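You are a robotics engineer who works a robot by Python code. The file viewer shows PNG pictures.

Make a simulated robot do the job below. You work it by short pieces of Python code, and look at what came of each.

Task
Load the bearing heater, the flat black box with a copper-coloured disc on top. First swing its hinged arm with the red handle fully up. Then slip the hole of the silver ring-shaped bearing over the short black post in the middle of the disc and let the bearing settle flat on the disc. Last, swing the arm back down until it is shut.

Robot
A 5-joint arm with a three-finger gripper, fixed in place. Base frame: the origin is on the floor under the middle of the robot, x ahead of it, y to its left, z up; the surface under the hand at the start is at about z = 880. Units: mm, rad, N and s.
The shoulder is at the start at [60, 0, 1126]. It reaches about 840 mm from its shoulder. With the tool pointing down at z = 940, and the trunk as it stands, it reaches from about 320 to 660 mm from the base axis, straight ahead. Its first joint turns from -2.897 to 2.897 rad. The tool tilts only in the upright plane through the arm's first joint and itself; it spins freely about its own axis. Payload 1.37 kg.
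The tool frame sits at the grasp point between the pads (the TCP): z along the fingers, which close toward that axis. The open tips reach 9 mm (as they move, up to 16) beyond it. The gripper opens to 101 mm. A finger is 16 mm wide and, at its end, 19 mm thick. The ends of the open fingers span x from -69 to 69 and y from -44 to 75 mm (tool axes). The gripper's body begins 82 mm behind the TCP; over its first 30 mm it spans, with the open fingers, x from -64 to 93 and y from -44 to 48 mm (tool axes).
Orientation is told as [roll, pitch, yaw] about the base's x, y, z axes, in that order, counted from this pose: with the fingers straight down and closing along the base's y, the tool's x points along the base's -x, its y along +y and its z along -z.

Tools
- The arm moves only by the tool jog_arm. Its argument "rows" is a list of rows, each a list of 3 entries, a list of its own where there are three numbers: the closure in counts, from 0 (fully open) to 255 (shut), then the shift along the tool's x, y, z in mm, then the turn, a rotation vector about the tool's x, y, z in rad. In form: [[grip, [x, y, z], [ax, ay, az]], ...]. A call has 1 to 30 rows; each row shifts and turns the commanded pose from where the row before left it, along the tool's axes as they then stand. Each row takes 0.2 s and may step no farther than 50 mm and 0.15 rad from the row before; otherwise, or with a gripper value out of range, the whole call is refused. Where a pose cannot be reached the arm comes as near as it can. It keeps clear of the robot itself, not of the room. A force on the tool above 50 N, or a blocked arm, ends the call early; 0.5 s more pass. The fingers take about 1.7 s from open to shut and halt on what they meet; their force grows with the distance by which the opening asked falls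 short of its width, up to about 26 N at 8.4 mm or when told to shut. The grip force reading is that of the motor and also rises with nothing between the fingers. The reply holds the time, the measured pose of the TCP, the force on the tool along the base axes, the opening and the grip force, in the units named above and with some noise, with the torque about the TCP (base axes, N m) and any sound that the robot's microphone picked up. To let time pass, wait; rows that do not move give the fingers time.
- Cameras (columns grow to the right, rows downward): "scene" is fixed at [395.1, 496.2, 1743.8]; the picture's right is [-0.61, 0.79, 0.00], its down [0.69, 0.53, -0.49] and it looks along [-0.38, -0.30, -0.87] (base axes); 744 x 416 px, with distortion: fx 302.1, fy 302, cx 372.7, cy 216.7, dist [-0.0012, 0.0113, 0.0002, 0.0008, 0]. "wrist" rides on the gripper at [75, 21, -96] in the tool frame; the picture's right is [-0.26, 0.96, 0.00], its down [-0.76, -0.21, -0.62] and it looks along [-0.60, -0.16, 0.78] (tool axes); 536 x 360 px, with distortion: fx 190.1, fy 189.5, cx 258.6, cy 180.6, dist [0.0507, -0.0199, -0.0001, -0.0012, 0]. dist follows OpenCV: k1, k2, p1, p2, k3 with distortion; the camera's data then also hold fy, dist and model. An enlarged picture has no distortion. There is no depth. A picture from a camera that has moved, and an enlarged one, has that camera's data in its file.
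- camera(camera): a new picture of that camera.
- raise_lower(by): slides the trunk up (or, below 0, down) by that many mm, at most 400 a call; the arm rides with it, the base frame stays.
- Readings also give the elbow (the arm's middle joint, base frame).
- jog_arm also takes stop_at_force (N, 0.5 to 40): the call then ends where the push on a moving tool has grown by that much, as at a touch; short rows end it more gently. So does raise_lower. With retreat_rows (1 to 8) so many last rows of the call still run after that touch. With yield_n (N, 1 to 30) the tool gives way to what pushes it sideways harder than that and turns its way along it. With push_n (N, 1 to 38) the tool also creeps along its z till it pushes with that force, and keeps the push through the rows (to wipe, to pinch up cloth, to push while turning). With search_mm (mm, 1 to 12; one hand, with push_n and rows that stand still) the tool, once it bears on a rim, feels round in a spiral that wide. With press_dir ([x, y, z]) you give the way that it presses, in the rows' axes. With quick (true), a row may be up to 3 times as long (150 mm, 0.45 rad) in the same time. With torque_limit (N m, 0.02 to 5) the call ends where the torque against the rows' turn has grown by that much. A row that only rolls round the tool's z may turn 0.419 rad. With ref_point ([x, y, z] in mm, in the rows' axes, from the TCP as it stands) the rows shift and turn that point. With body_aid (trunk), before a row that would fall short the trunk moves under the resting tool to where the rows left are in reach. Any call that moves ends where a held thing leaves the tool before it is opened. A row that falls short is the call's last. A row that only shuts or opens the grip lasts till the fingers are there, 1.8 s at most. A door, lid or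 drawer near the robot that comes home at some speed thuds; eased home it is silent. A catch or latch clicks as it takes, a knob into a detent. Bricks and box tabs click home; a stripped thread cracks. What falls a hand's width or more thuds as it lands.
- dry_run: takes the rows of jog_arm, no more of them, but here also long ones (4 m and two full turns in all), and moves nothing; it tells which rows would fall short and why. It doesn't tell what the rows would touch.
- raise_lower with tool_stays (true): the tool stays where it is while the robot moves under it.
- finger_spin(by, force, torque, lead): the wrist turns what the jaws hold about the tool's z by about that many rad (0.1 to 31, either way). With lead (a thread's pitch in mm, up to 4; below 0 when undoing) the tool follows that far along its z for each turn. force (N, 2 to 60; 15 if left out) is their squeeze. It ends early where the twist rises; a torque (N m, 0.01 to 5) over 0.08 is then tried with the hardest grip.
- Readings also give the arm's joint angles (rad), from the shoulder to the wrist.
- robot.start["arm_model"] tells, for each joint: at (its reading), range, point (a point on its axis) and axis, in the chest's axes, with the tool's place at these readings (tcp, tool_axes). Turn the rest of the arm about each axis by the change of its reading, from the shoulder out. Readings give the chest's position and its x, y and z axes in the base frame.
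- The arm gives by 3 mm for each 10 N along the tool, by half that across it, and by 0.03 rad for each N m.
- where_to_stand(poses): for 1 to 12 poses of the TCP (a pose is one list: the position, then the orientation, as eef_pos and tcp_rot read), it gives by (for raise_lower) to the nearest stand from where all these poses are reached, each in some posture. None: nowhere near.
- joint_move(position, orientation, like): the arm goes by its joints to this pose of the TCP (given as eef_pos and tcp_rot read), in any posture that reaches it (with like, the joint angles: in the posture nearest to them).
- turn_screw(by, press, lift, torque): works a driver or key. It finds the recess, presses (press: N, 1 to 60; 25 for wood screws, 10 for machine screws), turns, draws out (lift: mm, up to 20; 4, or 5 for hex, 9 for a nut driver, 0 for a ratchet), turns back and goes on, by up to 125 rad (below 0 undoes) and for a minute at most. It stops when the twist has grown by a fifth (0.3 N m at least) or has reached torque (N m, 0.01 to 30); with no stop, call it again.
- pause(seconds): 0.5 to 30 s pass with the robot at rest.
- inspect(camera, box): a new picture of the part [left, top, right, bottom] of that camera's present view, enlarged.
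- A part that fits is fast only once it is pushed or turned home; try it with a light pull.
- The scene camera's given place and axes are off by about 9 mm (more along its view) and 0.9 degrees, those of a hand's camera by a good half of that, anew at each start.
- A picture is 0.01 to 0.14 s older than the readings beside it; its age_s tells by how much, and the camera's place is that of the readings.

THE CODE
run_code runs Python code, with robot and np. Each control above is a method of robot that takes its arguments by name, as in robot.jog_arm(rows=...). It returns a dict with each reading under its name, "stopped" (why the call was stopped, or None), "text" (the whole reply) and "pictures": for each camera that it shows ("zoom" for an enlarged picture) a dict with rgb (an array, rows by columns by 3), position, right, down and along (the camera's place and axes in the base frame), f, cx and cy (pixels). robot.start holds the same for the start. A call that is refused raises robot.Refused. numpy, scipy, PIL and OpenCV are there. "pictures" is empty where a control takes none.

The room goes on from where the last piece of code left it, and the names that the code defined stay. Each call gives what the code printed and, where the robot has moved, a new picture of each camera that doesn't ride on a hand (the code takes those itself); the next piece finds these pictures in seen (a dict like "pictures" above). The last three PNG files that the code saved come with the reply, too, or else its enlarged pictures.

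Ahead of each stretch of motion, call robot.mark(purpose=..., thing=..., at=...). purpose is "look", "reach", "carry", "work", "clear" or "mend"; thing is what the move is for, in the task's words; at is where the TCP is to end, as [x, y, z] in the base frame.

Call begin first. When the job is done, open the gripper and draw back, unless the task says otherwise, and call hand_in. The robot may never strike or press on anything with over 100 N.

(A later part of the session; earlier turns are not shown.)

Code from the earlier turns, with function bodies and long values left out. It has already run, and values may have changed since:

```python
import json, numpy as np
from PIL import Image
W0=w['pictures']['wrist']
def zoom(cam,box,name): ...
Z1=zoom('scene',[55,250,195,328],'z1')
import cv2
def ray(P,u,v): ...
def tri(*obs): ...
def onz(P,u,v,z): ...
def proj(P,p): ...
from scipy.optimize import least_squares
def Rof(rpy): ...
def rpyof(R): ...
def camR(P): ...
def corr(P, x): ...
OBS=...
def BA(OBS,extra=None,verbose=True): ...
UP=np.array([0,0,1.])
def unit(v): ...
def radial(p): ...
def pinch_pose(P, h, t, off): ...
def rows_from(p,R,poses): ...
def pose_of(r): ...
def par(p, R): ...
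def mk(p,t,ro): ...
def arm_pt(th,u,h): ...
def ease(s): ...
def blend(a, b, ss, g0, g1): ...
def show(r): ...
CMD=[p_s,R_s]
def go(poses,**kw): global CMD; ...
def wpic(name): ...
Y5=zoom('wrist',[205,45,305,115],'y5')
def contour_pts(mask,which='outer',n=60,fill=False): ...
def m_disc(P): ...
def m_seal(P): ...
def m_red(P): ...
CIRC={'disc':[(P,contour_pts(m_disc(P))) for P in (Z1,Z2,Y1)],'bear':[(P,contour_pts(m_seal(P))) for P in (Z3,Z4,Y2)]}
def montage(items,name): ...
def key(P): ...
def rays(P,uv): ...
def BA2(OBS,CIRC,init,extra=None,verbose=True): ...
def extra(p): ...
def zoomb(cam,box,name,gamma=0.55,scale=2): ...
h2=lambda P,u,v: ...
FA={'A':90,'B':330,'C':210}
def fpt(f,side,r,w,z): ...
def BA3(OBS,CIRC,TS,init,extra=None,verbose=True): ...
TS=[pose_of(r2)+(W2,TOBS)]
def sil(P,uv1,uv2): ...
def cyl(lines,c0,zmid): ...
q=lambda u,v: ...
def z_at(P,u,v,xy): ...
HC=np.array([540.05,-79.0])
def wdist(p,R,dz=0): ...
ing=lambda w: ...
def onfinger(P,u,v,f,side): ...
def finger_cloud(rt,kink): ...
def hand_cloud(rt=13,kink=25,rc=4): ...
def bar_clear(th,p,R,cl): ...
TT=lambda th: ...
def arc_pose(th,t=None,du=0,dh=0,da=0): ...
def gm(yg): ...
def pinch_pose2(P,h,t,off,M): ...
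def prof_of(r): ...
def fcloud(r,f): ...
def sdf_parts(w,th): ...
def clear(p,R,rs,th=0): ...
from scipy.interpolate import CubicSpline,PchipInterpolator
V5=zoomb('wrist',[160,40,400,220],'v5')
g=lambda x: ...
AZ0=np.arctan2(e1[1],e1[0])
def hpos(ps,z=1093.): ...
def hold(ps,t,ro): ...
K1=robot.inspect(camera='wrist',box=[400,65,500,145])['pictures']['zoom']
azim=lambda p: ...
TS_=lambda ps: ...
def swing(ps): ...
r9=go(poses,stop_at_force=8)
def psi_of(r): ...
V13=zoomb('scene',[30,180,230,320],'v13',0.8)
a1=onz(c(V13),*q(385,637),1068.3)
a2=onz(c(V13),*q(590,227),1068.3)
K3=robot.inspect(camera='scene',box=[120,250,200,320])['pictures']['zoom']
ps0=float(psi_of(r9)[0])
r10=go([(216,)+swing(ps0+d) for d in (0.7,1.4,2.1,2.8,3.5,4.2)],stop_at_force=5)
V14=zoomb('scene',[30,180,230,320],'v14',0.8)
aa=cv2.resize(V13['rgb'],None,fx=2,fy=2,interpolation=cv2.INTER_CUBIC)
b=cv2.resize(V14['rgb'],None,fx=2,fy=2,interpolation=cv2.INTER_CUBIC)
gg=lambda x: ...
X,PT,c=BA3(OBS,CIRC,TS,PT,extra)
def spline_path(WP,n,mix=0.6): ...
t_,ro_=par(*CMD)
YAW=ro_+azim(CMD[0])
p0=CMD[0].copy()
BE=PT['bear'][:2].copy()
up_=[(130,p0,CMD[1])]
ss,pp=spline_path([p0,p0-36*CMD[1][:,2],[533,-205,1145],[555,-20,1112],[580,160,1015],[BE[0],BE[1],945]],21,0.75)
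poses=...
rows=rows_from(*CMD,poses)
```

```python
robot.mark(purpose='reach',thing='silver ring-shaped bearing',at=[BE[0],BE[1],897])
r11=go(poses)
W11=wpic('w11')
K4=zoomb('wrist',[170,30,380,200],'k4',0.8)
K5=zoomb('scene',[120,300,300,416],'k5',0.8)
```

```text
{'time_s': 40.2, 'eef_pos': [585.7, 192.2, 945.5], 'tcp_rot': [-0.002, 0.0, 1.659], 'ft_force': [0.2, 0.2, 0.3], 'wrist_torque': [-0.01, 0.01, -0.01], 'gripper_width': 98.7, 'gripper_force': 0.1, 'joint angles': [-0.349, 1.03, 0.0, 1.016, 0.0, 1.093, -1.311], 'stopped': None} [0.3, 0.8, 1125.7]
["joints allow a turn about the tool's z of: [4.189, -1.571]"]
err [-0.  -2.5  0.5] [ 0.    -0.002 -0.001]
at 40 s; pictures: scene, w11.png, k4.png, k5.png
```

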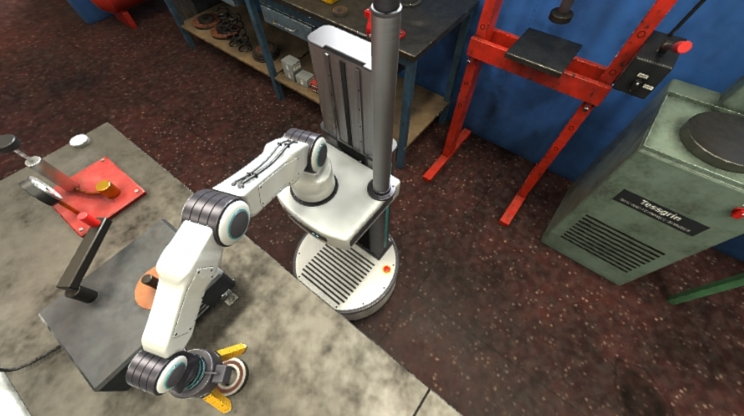

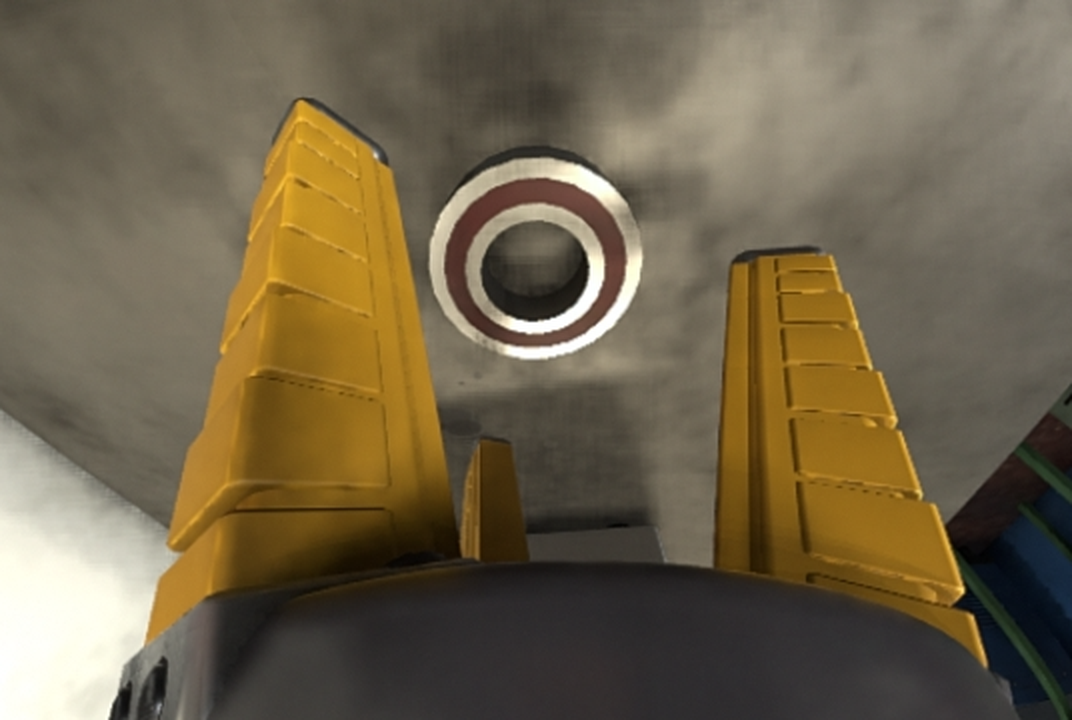

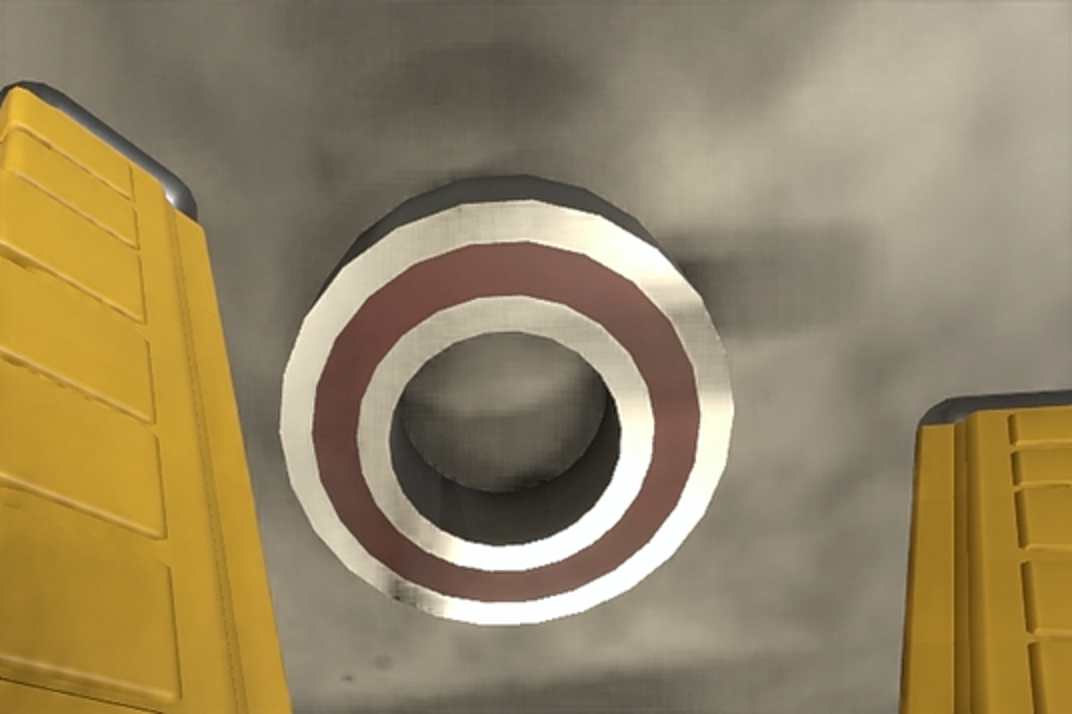

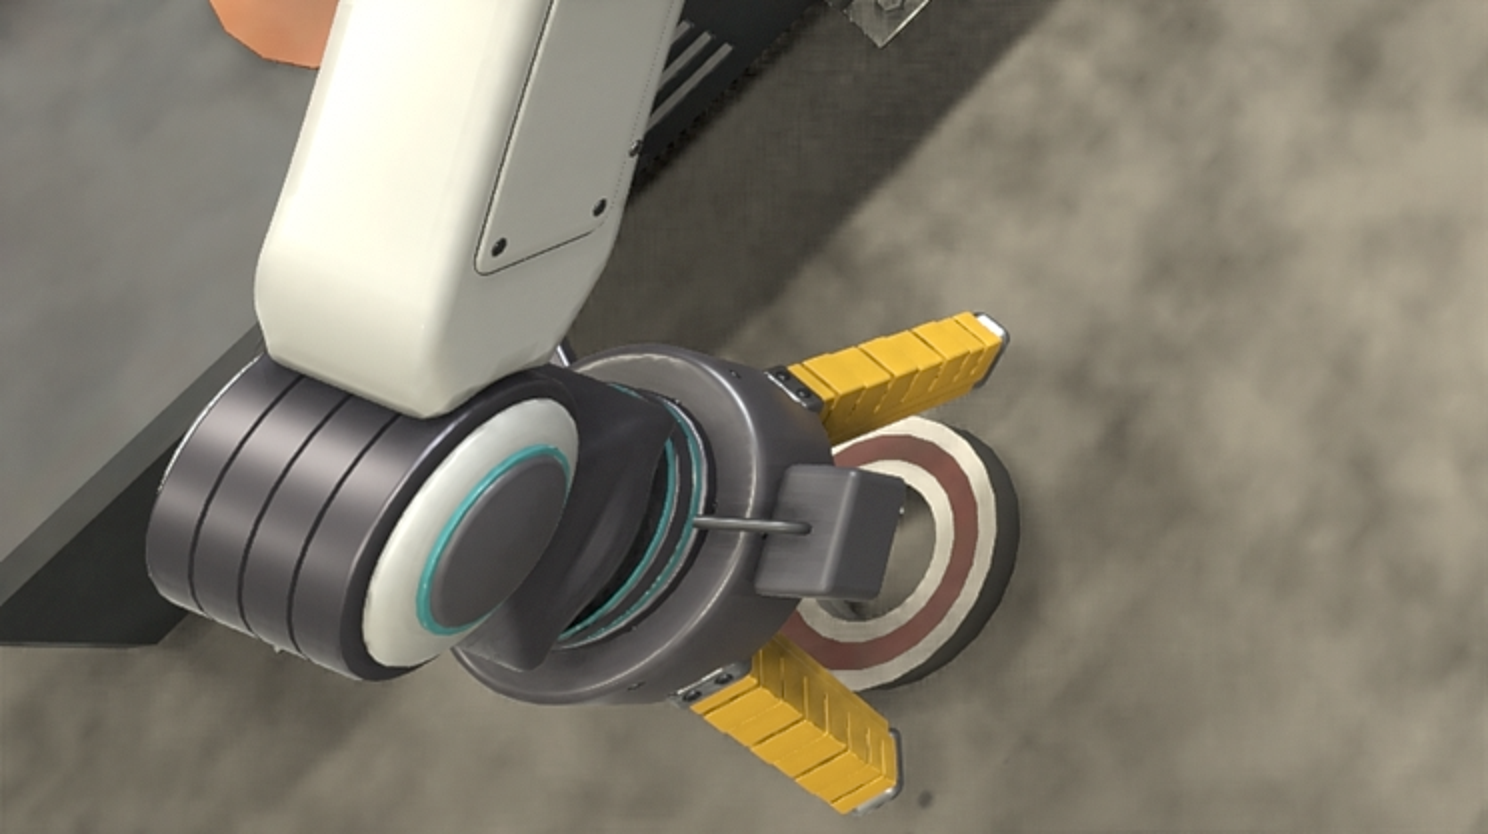

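```python
def m_seal2(P):
    a=P['rgb'].astype(float);return (a[...,0]>a[...,1]*1.3)&(a[...,0]>50)&(a[...,2]>a[...,1]*0.75)
cp=contour_pts(m_seal2(K4));CIRC['bear'].append((K4,cp));montage([(K4,cp)],'m')
# handle views with the rolled hand also help the hand camera's fit
OBS['fA0']=[h2(V5,712,467),(Y5,267,8),(Z1,526,116)]
X,PT,c=BA3(OBS,CIRC,TS,PT,extra)
B_=PT['bear']
print('outer',[np.linalg.norm(onz(c(K4),*q(u,v),B_[2])[:2]-B_[:2]).round(1) for u,v in [(280,430),(734,407),(533,200),(510,625)]])
print('inner',[np.linalg.norm(onz(c(K4),*q(u,v),B_[2])[:2]-B_[:2]).round(1) for u,v in [(391,435),(622,425),(515,331),(505,545)]])
for z in (880,882,884): print(z,[np.linalg.norm(onz(c(K4),*q(u,v),z)[:2]-B_[:2]).round(1) for u,v in [(525,174),(500,492)]])
p11,R11=pose_of(r11)
def onfing(P,u,v,f,side,p,R):
    o,d=ray(P,u,v);a=np.radians(FA[f]);n=R@np.array([-np.sin(a),np.cos(a),0]);k=(side*6.75-n@(o-p))/(n@d);w=R.T@(o+k*d-p)
    return (w@[np.cos(a),np.sin(a),0]).round(1),w[2].round(1)
print('open A tip',onfing(c(K4),*q(918,427),'A',-1,p11,R11),onfing(c(K4),*q(901,700),'A',-1,p11,R11))
```

```text
cost 38.1 cam [ 8.7697  3.6475  1.6694  0.0249 -0.0105  0.0052 -4.0707  8.213   1.4958  0.0004 -0.0083 -0.0072] 
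 sd [2.7983 3.1145 3.1055 0.0034 0.0036 0.0026 0.4631 0.8684 1.0405 0.0028 0.0027 0.0024]
[[ 0.6292 -0.1774 -1.6361 -0.      0.0015 -0.0006]
 [ 0.0686 -0.9224  0.4445 -0.0003 -0.0012 -0.0006]
 [-0.9318  0.0418  0.3171 -0.0002  0.      0.0001]
 [ 0.1712  0.0749  0.2456  0.0001 -0.0002 -0.    ]
 [-0.1943 -0.2543 -0.2434 -0.0008  0.0004  0.0001]
 [ 0.1715  1.3056  0.2506  0.001  -0.0002 -0.    ]]
bolt1 [459.1  35.7 888.1] [1.1 1.2 1.9] [[-0.1, 0.1], [-0.0, -0.1]]
bolt2 [719.4  34.8 888.1] [1.5 1.2 1.9] [[1.1, 0.2], [-0.2, 0.3]]
pbolt [ 416.1 -508.3  905.1] [2.2 5.  4.6] [[-0.4, -0.5], [0.2, -0.2]]
htop [ 538.9  -79.6 1114. ] [1.  0.6 1.1] [[0.7, 0.0], [0.3, -0.2], [-0.0, 0.3], [-0.1, -0.1]]
fA [ 514.7  -75.7 1071.3] [1.  0.7 1.3] [[-2.4, -0.4], [0.1, 1.7], [0.3, -1.2]]
fB [ 533.1  -55.9 1069.8] [1.  0.6 1.2] [[0.9, -0.9], [0.2, 0.4], [-0.5, 0.5], [0.3, -0.1]]
rA [ 648.8 -199.  1071. ] [1.4 1.1 1.2] [[0.8, 1.7], [0.5, -0.2], [-0.6, 0.3]]
rB [ 667.8 -179.9 1070.2] [1.5 1.1 1.2] [[-3.0, -0.7], [-0.8, -1.1], [0.7, -0.1]]
pbolt2 [ 601.8 -509.1  905.1] [3.2 5.5 4.6] [[-0.2, -0.0], [0.0, -0.2]]
fA0 [ 515.   -75.8 1048.1] [1.  0.6 1.3] [[-0.1, 0.1], [-0.1, -0.2], [-0.1, 0.4]]
disc [538.9 -80.2 992.2  59.8] [0.9 0.7 1.2 0.2]
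bear [584.5 190.9 903.4  35.8] [0.8 1.1 1.4 0.2]
finger [30.3 13.3  7.9] [0.4 0.5 1.2] [[-2.8, -0.8], [5.1, -1.4], [1.4, 1.0], [-0.8, 0.6], [-0.4, 2.8], [0.2, 1.7], [5.3, 0.0], [-3.6, -3.0]]
outer [np.float64(42.2), np.float64(42.3), np.float64(42.1), np.float64(42.5)]
inner [np.float64(21.5), np.float64(22.1), np.float64(21.7), np.float64(21.7)]
880 [np.float64(42.0), np.float64(22.3)]
882 [np.float64(42.3), np.float64(21.2)]
884 [np.float64(42.6), np.float64(20.1)]
open A tip (np.float64(60.1), np.float64(5.5)) (np.float64(39.2), np.float64(-43.3))
at 40 s; pictures: m.png
```

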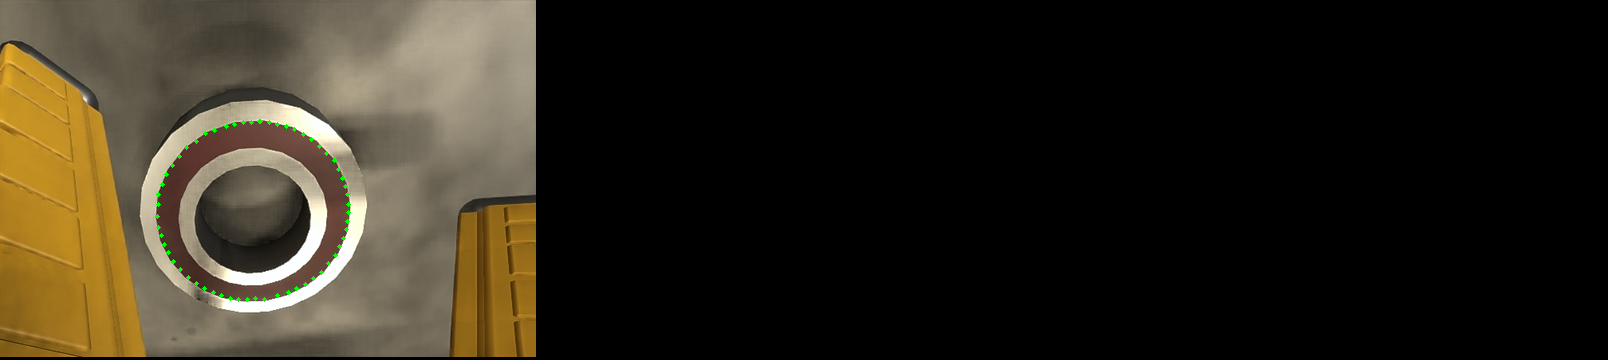

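```python
CMD[0]=np.array([585.8,193.4,945.2])   # where the readings and the close view put the tool
pB=np.array([584.5,190.9,897.]);p0=CMD[0].copy()
poses=[]
for s in (0.15,0.45,0.75,0.94,1):
    p=p0+(pB-p0)*np.array([min(1,2*s),min(1,2*s),s]);poses.append((0,p,mk(p,0,YAW-azim(p))))
poses.append((95,)+poses[-1][1:])
robot.mark(purpose='reach',thing='silver ring-shaped bearing',at=pB.tolist())
r12=go(poses)
W12=wpic('w12')
K6=zoomb('scene',[180,335,280,416],'k6',0.8)
```

```text
{'time_s': 42.5, 'eef_pos': [585.1, 190.3, 894.2], 'tcp_rot': [0.0, 0.0, 1.659], 'ft_force': [-0.5, 0.2, -0.5], 'wrist_torque': [0.1, -0.01, 0.0], 'gripper_width': 77.5, 'gripper_force': 23.7, 'joint angles': [-0.344, 1.105, 0.0, 1.049, 0.0, 0.986, -1.316], 'stopped': None} [0.4, 0.9, 1125.7]
["joints allow a turn about the tool's z of: [4.189, -1.571]"]
err [ 0.6 -0.6 -2.8] [ 0.     0.    -0.001]
at 43 s; pictures: scene, w12.png, k6.png
```

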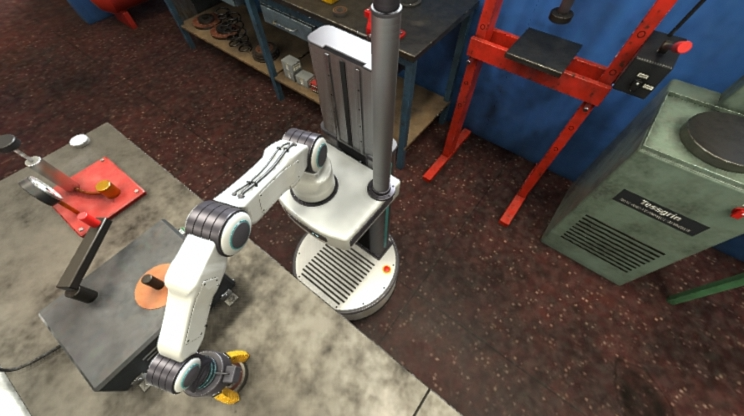

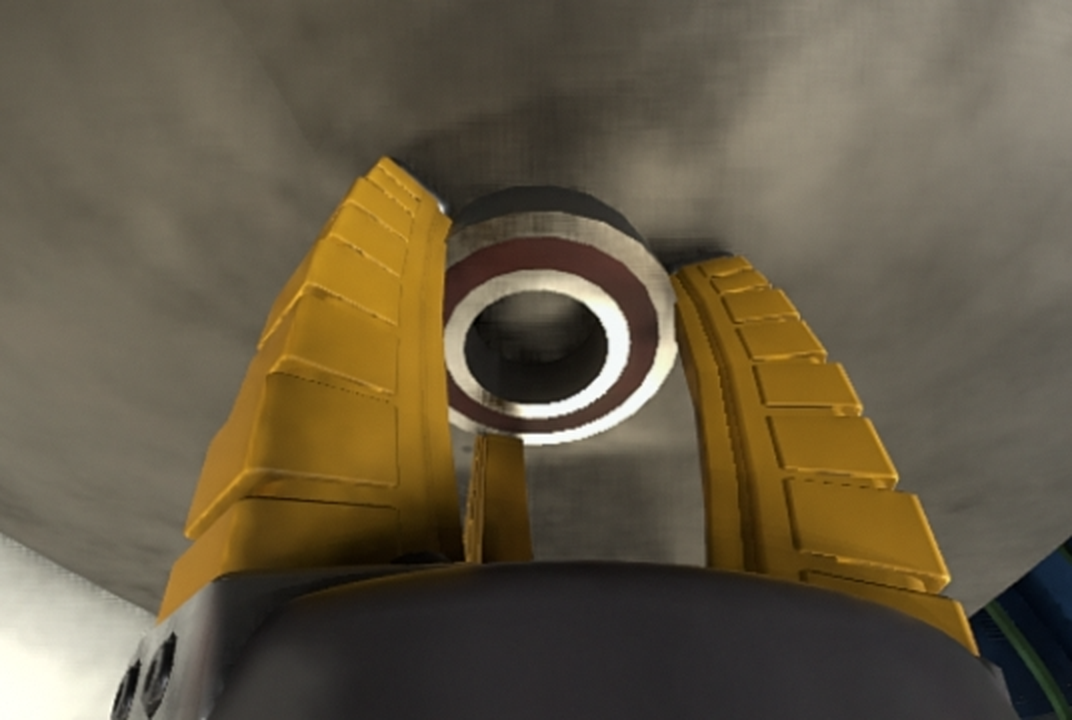

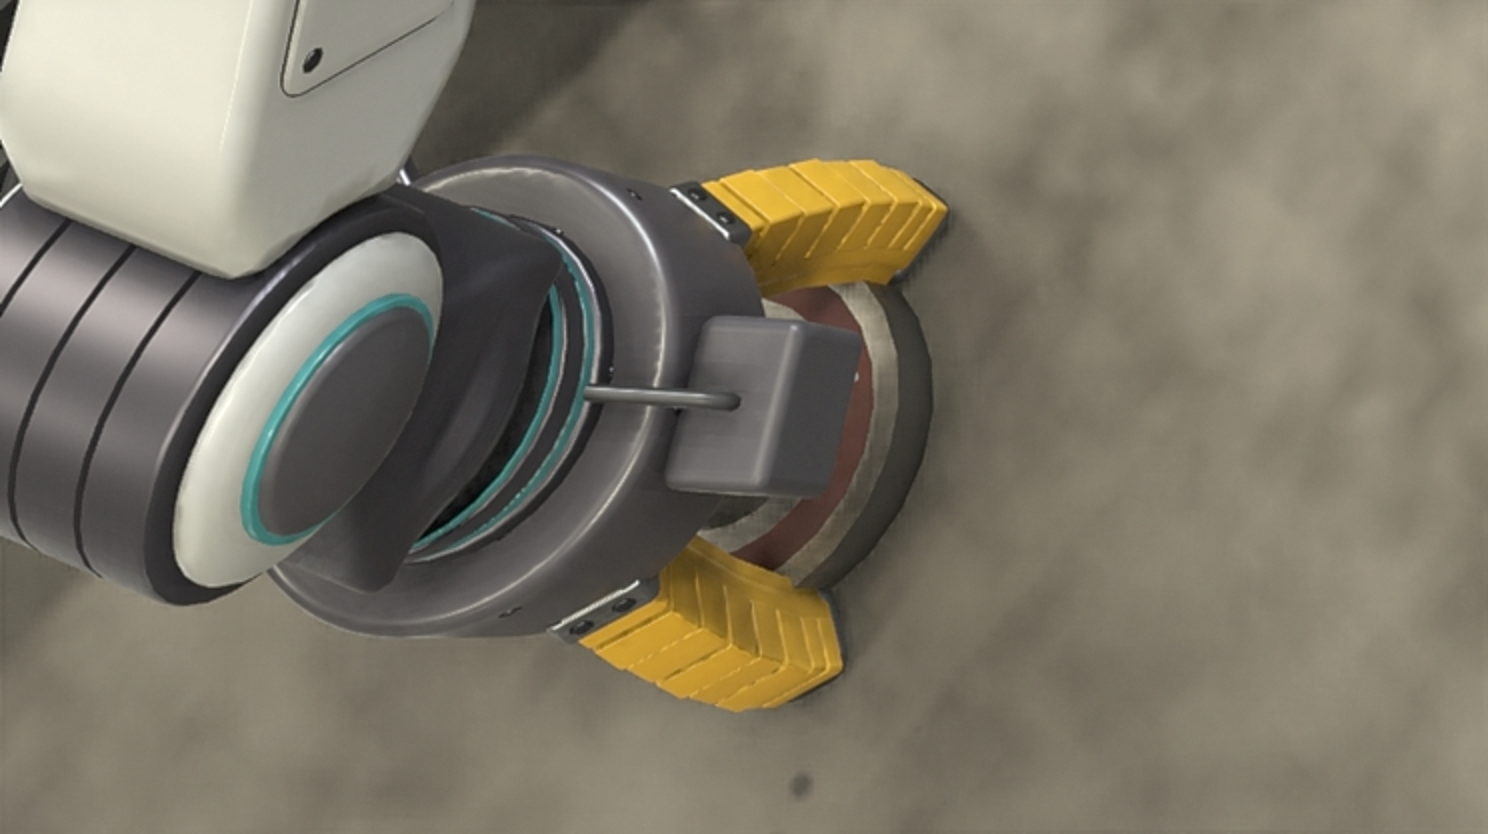

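```python
K7=robot.inspect(camera='wrist',box=[190,80,370,235])['pictures']['zoom']
POST=np.array([539.2,-79.8])
robot.mark(purpose='carry',thing='silver ring-shaped bearing',at=[POST[0],POST[1],1005])
p0=CMD[0].copy()
poses=[(110,p0+np.array([0,0,d]),CMD[1]) for d in (2,8,18,28,34)]
r13=go(poses)
K8=robot.inspect(camera='wrist',box=[190,80,370,235])['pictures']['zoom']
Image.fromarray(np.hstack([K7['rgb'],K8['rgb']])).save('pair.png')
def fit_ring(P,r,rad=35.8):
    p,R=pose_of(r);Q=corr(P,X);uv=contour_pts(m_seal2(P),n=80);d=rays(Q,uv)@R;o=R.T@(Q['position']-p)
    def f(x):
        w=o+d*((x[2]-o[2])/d[:,2])[:,None];return np.linalg.norm(w[:,:2]-x[:2],axis=1)-rad
    s=least_squares(f,[0,0,-8],loss='cauchy',f_scale=0.3);return s.x.round(1),np.median(np.abs(s.fun)).round(2)
print(fit_ring(K7,r12),fit_ring(K8,r13))
```

```text
{'time_s': 44.1, 'eef_pos': [585.3, 189.2, 929.7], 'tcp_rot': [0.0, 0.0, 1.659], 'ft_force': [0.1, -0.7, -3.8], 'wrist_torque': [-0.03, 0.02, 0.02], 'gripper_width': 77.5, 'gripper_force': 24.0, 'joint angles': [-0.346, 1.049, 0.0, 1.037, 0.0, 1.054, -1.314], 'stopped': None} [0.6, 0.9, 1125.7]
["joints allow a turn about the tool's z of: [4.189, -1.571]"]
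err [ 0.8 -1.7 -1.3] [ 0.     0.    -0.001]
(array([  1.4,   0.5, -10.1]), np.float64(0.15)) (array([-0.4,  0.7, -7.9]), np.float64(0.13))
at 44 s; pictures: scene, pair.png
```

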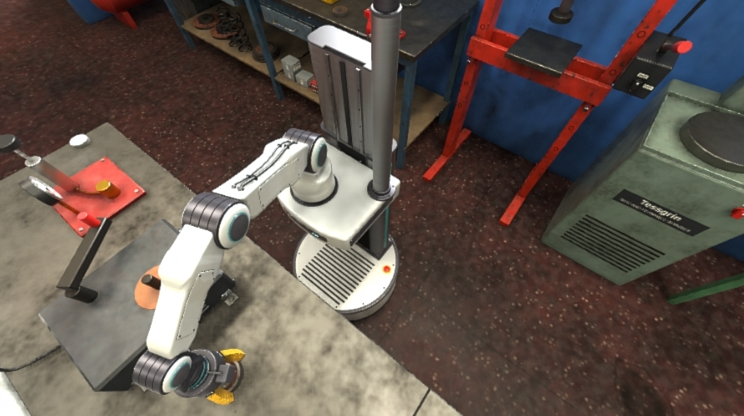

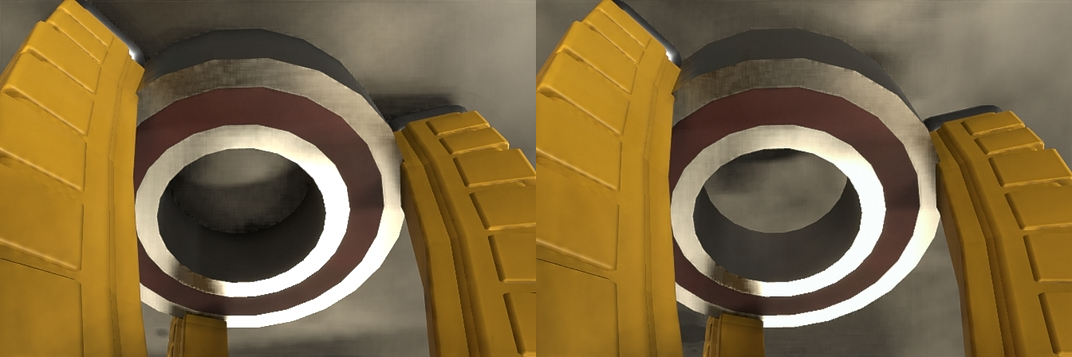

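```python
p0=CMD[0].copy()
ss,pp=spline_path([p0,[583,178,1005],[567,80,1070],[546,-40,1080],[POST[0],POST[1],1072]],16,0.8)
poses=[(110,p,mk(p,0,YAW-azim(p))) for p in pp]
rows=rows_from(*CMD,poses);print([p.round(0).tolist() for p in pp],max(np.linalg.norm(r[1]) for r in rows))
d=robot.dry_run(rows=rows)['text'];print(d)
if d.startswith('every'):
    r14=go(poses)
    W14=wpic('w14')
    K9=zoomb('wrist',[190,80,370,235],'k9',0.7)
    K10=zoomb('scene',[85,235,205,320],'k10',0.8)
    print(fit_ring(K9,r14))
```

```text
[[584.0, 191.0, 939.0], [584.0, 190.0, 953.0], [584.0, 187.0, 971.0], [584.0, 182.0, 992.0], [583.0, 175.0, 1012.0], [580.0, 156.0, 1033.0], [575.0, 126.0, 1053.0], [569.0, 93.0, 1067.0], [564.0, 62.0, 1073.0], [558.0, 29.0, 1076.0], [553.0, -2.0, 1079.0], [548.0, -29.0, 1080.0], [544.0, -49.0, 1079.0], [542.0, -64.0, 1077.0], [540.0, -74.0, 1074.0], [539.0, -80.0, 1072.0]] 36.58873390813079
every row is in reach
{'time_s': 48.3, 'eef_pos': [538.3, -81.8, 1069.9], 'tcp_rot': [-0.004, 0.002, 1.659], 'ft_force': [-0.1, 0.1, -3.7], 'wrist_torque': [-0.01, 0.01, 0.01], 'gripper_width': 77.0, 'gripper_force': 23.8, 'joint angles': [0.169, 0.632, 0.0, 1.346, 0.0, 1.157, -1.829], 'stopped': None} [1.3, 1.2, 1126.6]
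["joints allow a turn about the tool's z of: [4.712, -1.047]"]
err [-0.9 -2.  -2.1] [-0.002 -0.004 -0.001]
(array([-0.2,  0.8, -9.7]), np.float64(0.12))
at 48 s; pictures: scene, w14.png, k9.png, k10.png
```

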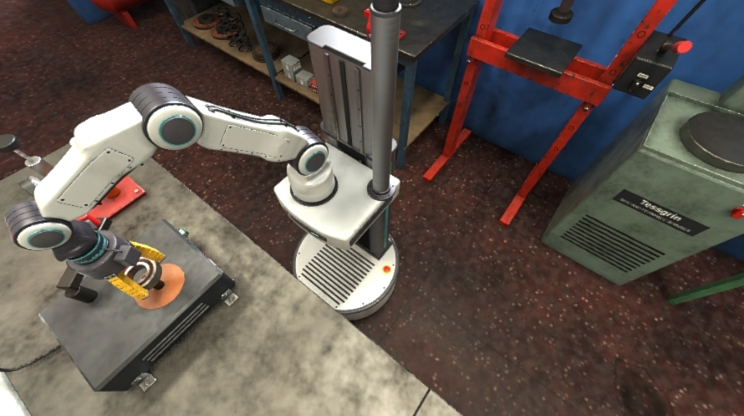

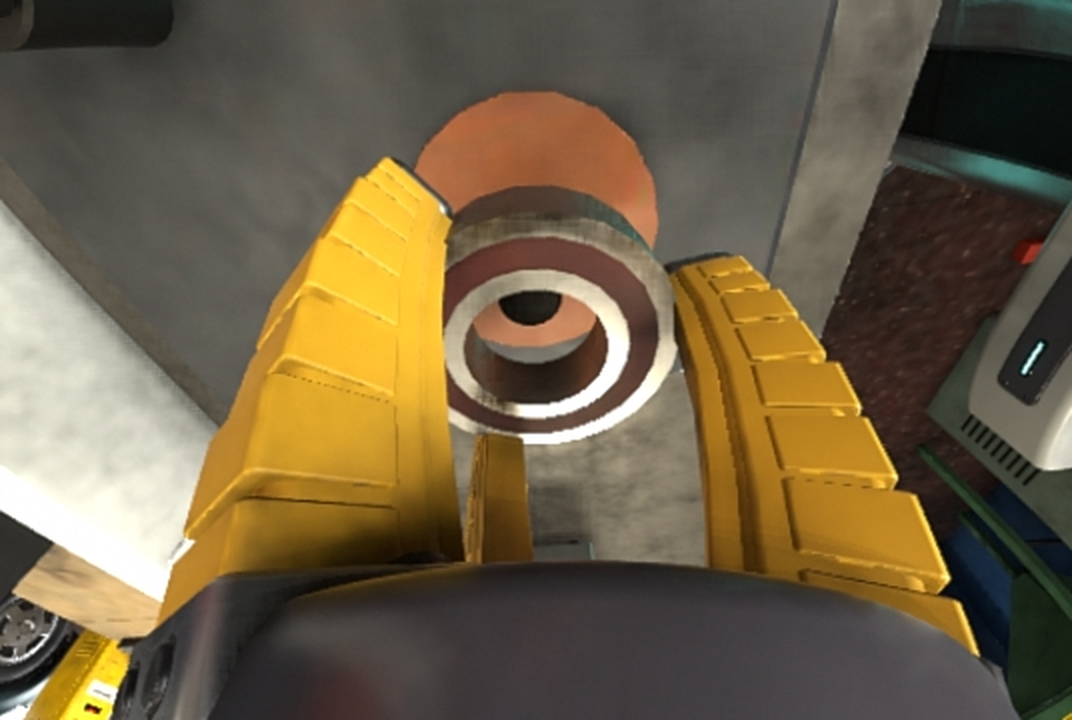

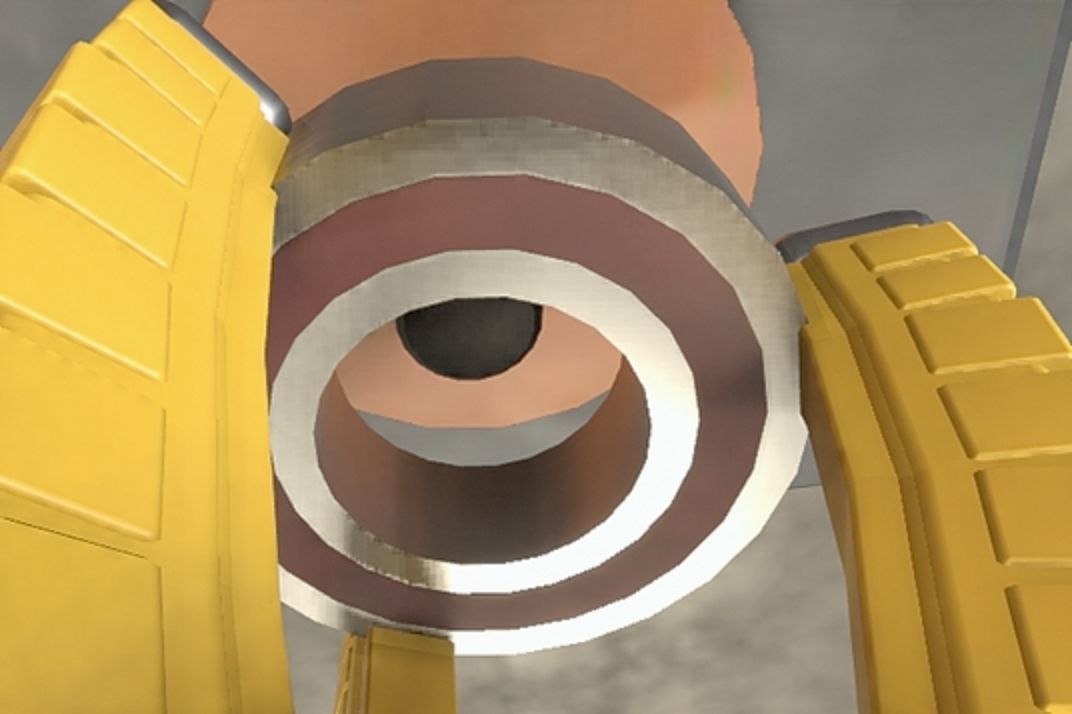

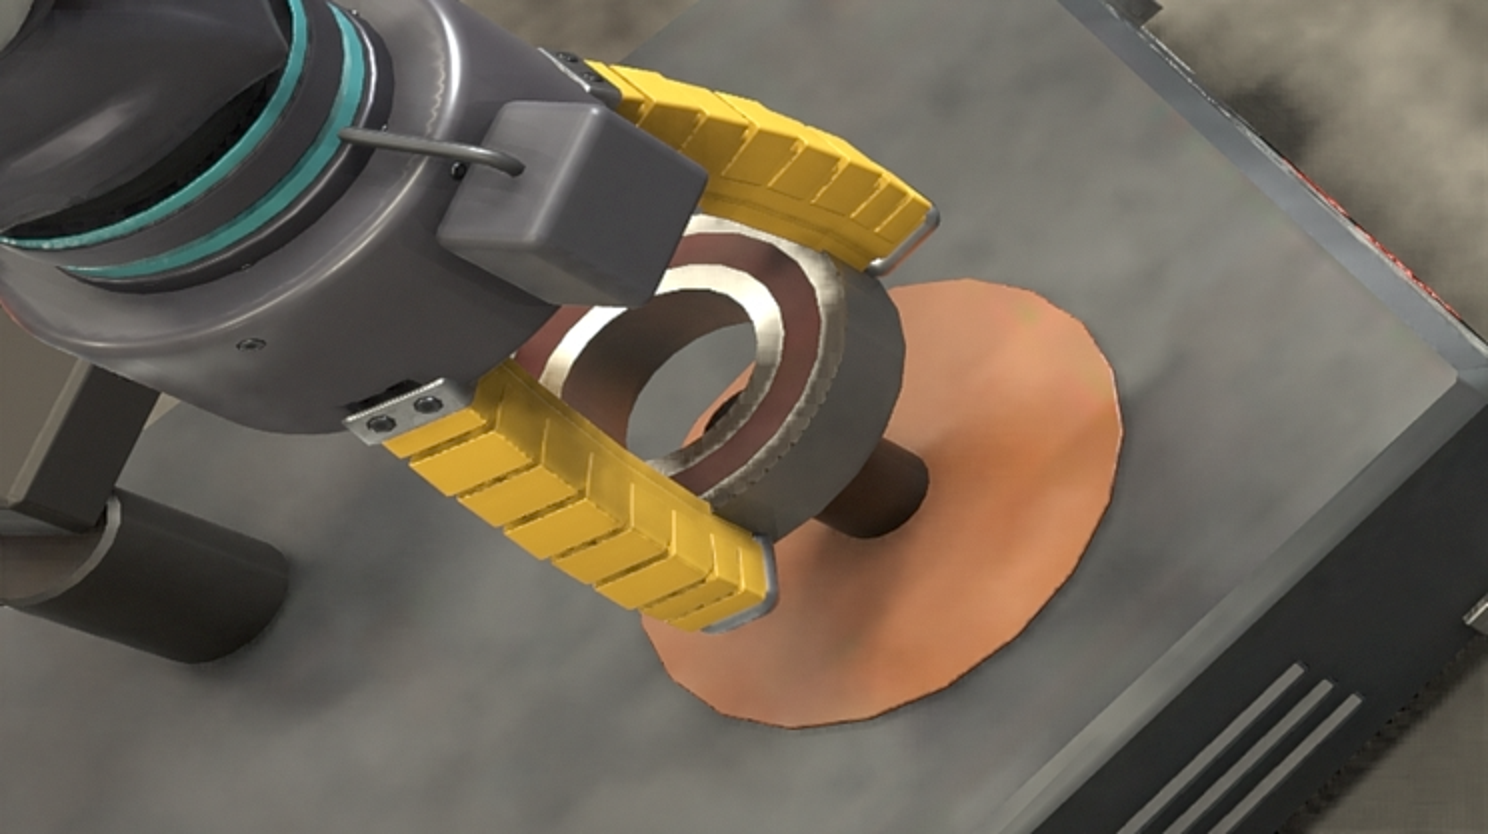

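```python
p14,R14=pose_of(r14);Q=corr(K9,X)
edge=np.array([onz(Q,*q(u,v),1045)[:2] for u,v in [(397,325),(410,355),(440,374),(470,380),(505,372),(533,350),(543,315)]])
s=least_squares(lambda x:np.linalg.norm(edge-x,axis=1)-12,POST);print('post as seen',s.x.round(1),'bearing',(p14+R14@[-0.2,0.8,-9]).round(1))
dxy=np.clip(s.x-(p14+R14@[-0.2,0.8,-9])[:2],-3,3)
p0=CMD[0].copy();poses=[]
for k,z in enumerate((1068,1058,1044,1030,1020,1016)):
    p=np.r_[p0[:2]+dxy*min(1,(k+1)/2),z];poses.append((110,p,mk(p,0,YAW-azim(p))))
robot.mark(purpose='carry',thing='silver ring-shaped bearing',at=[float(p[0]),float(p[1]),1004])
r15=go(poses)
if not r15['stopped']:
    poses=[(110,np.r_[p[:2],z],CMD[1]) for z in np.arange(1013.5,997,-2.)]
    r16=go(poses,stop_at_force=5)
K11=zoomb('wrist',[170,40,390,235],'k11',0.7)
K12=zoomb('scene',[95,240,205,320],'k12',0.8)
```

```text
post as seen [538.6 -81.6] bearing [ 537.4  -81.7 1078.9]
{'time_s': 49.8, 'eef_pos': [539.2, -81.8, 1016.3], 'tcp_rot': [-0.002, 0.002, 1.659], 'ft_force': [0.1, 0.3, -4.4], 'wrist_torque': [0.01, 0.01, 0.02], 'gripper_width': 77.0, 'gripper_force': 23.2, 'joint angles': [0.168, 0.696, 0.0, 1.443, 0.0, 0.998, -1.829], 'stopped': None} [1.4, 1.2, 1126.6]
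["joints allow a turn about the tool's z of: [4.712, -1.047]"]
err [-1.2 -2.1  0.3] [-0.002 -0.002 -0.001]
{'time_s': 51.8, 'eef_pos': [540.3, -81.1, 1004.8], 'tcp_rot': [-0.002, 0.002, 1.659], 'ft_force': [0.5, 0.1, -1.5], 'wrist_torque': [0.1, 0.04, -0.04], 'gripper_width': 77.6, 'gripper_force': 23.8, 'joint angles': [0.168, 0.714, 0.0, 1.45, 0.0, 0.974, -1.827], 'stopped': "stopped in row 7: the force on the tool changed by as much as was asked; the commanded pose now lies on the row's line, as far along as the tool got"} [1.3, 1.3, 1126.6]
["joints allow a turn about the tool's z of: [4.712, -1.047]", "stopped in row 7: the force on the tool changed by as much as was asked; the commanded pose now lies on the row's line, as far along as the tool got"]
err [-0.1 -1.4  7.3] [-0.002 -0.002 -0.001]
at 52 s; pictures: scene, k11.png, k12.png
```

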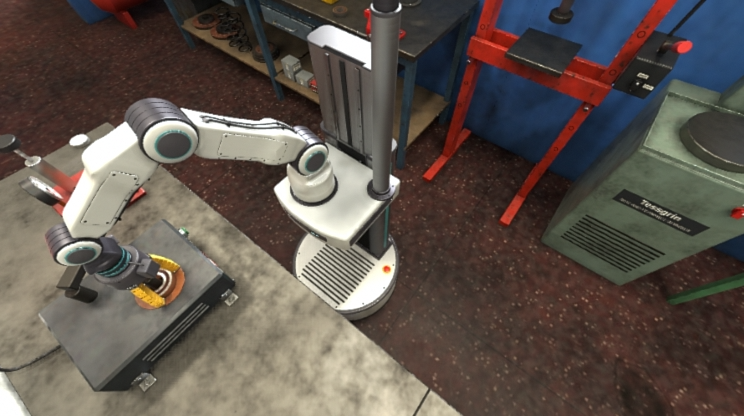

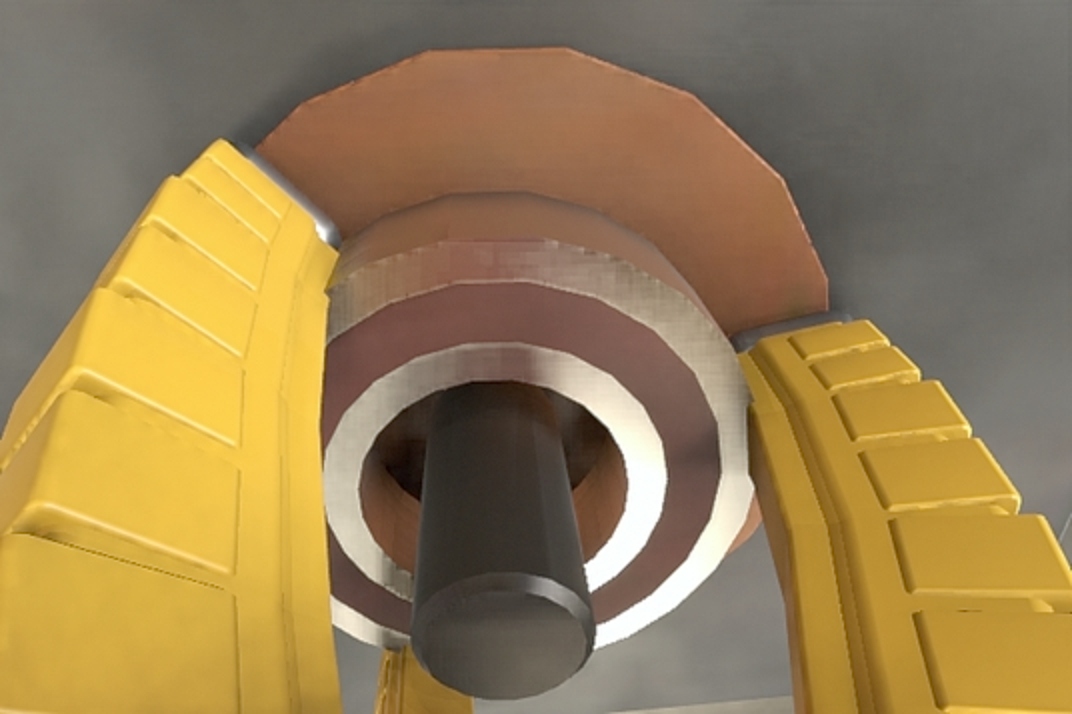

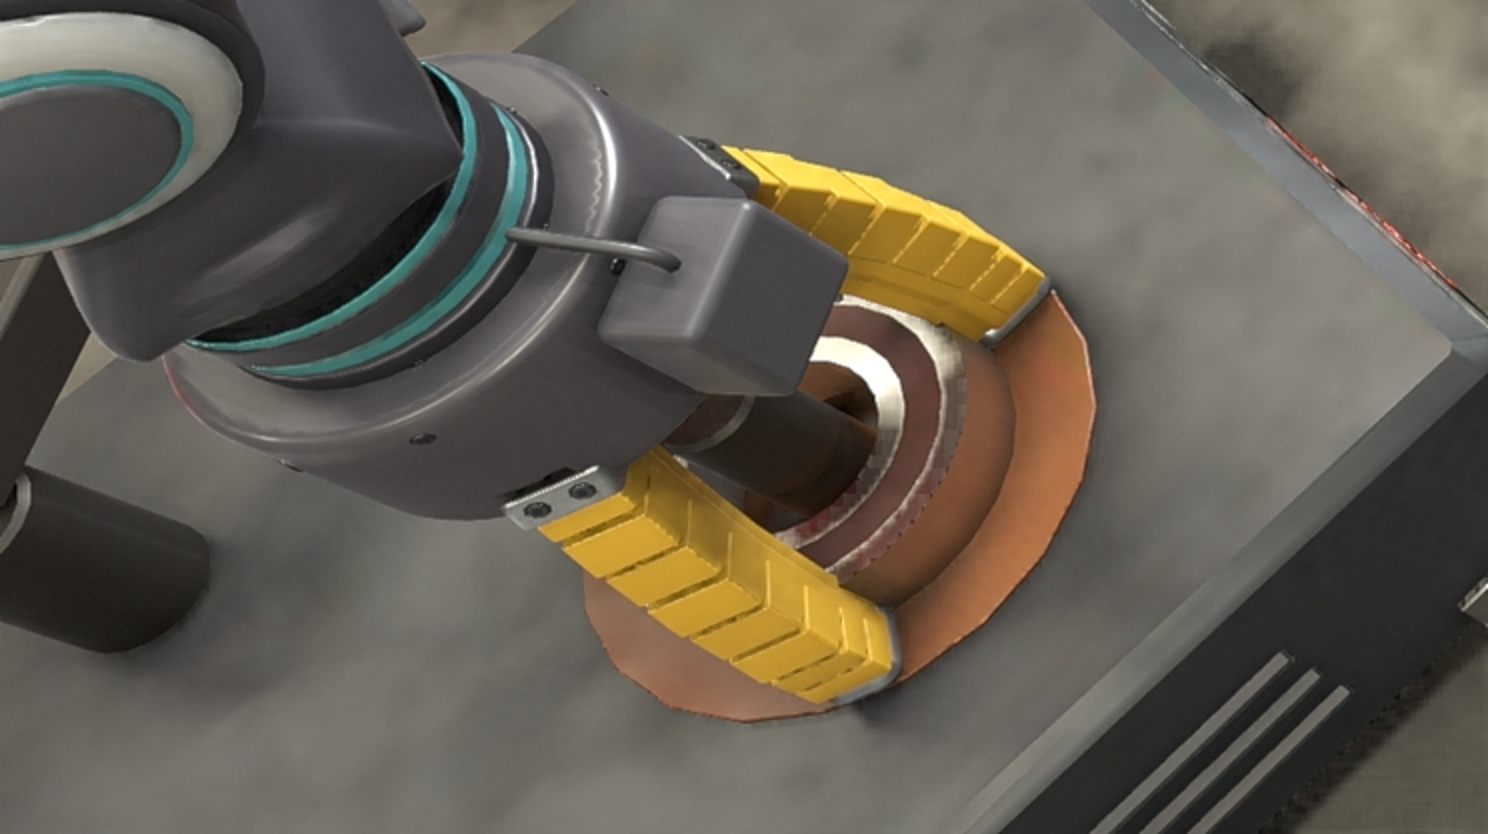

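```python
p0=CMD[0].copy();Rn=mk(p0,0,YAW-azim(p0))
pH2,RH2=swing(79.8);tH,roH=par(pH2,RH2)
robot.mark(purpose='clear',thing='silver ring-shaped bearing',at=(p0+70*UP).tolist())
ss,pp=spline_path([p0,p0+45*UP,[539,-112,1105],[534,-200,1143],pH2-42*RH2[:,2]+np.array([0,8,0]),pH2-18*RH2[:,2],pH2],22,0.7)
poses=[(0,p0,Rn)]
for s,p in zip(ss,pp):
    k=np.interp(s,[.3,.8],[0,1])
    poses.append((np.interp(s,[.3,.75],[0,125]),p,mk(p,tH*k,(YAW-azim(p))*(1-k)+(roH+azim(pH2)-azim(p))*k)))
for g_,p,R in poses: print(int(g_),p.round(0),end='; ')
rows=rows_from(*CMD,poses);d=robot.dry_run(rows=rows)['text'];print(max(np.linalg.norm(r[1]) for r in rows),d)
```

```text
0 [ 540.  -81. 1005.]; 0 [ 540.  -81. 1010.]; 0 [ 540.  -81. 1018.]; 0 [ 540.  -81. 1028.]; 0 [ 540.  -81. 1040.]; 0 [ 540.  -81. 1053.]; 0 [ 540.  -86. 1069.]; 0 [ 540.  -95. 1085.]; 5 [ 539. -107. 1101.]; 21 [ 539. -121. 1113.]; 38 [ 538. -140. 1125.]; 55 [ 536. -162. 1135.]; 72 [ 535. -185. 1142.]; 89 [ 533. -207. 1143.]; 105 [ 531. -230. 1143.]; 121 [ 528. -253. 1142.]; 125 [ 526. -270. 1141.]; 125 [ 526. -280. 1140.]; 125 [ 527. -285. 1129.]; 125 [ 528. -287. 1117.]; 125 [ 529. -288. 1109.]; 125 [ 529. -288. 1103.]; 125 [ 530. -288. 1099.]; 24.494626124927894 every row is in reach
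at 52 s; pictures: scene
```

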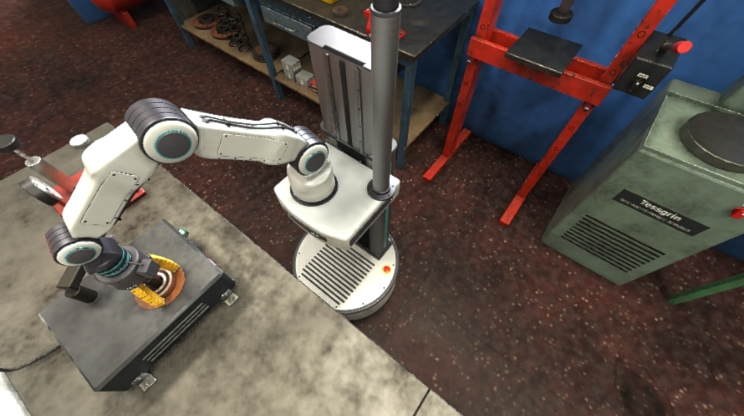

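```python
poses=[(0,p0,Rn)]+[(0,p0+d*UP,Rn) for d in (4,15,32,50,62,67)]
r17=go(poses)
K13=zoomb('wrist',[180,40,360,190],'k13',0.7)
K14=zoomb('scene',[110,245,205,320],'k14',0.8)
```

```text
{'time_s': 53.6, 'eef_pos': [539.1, -80.9, 1072.6], 'tcp_rot': [-0.002, 0.002, 1.659], 'ft_force': [-0.5, 0.1, 0.6], 'wrist_torque': [0.01, 0.01, 0.01], 'gripper_width': 98.4, 'gripper_force': 0.0, 'joint angles': [0.169, 0.632, 0.0, 1.337, 0.0, 1.169, -1.829], 'stopped': None} [1.0, 1.2, 1126.6]
["joints allow a turn about the tool's z of: [4.712, -1.047]"]
err [-1.2  0.2  0.8] [-0.002 -0.002 -0.001]
at 54 s; pictures: scene, k13.png, k14.png
```

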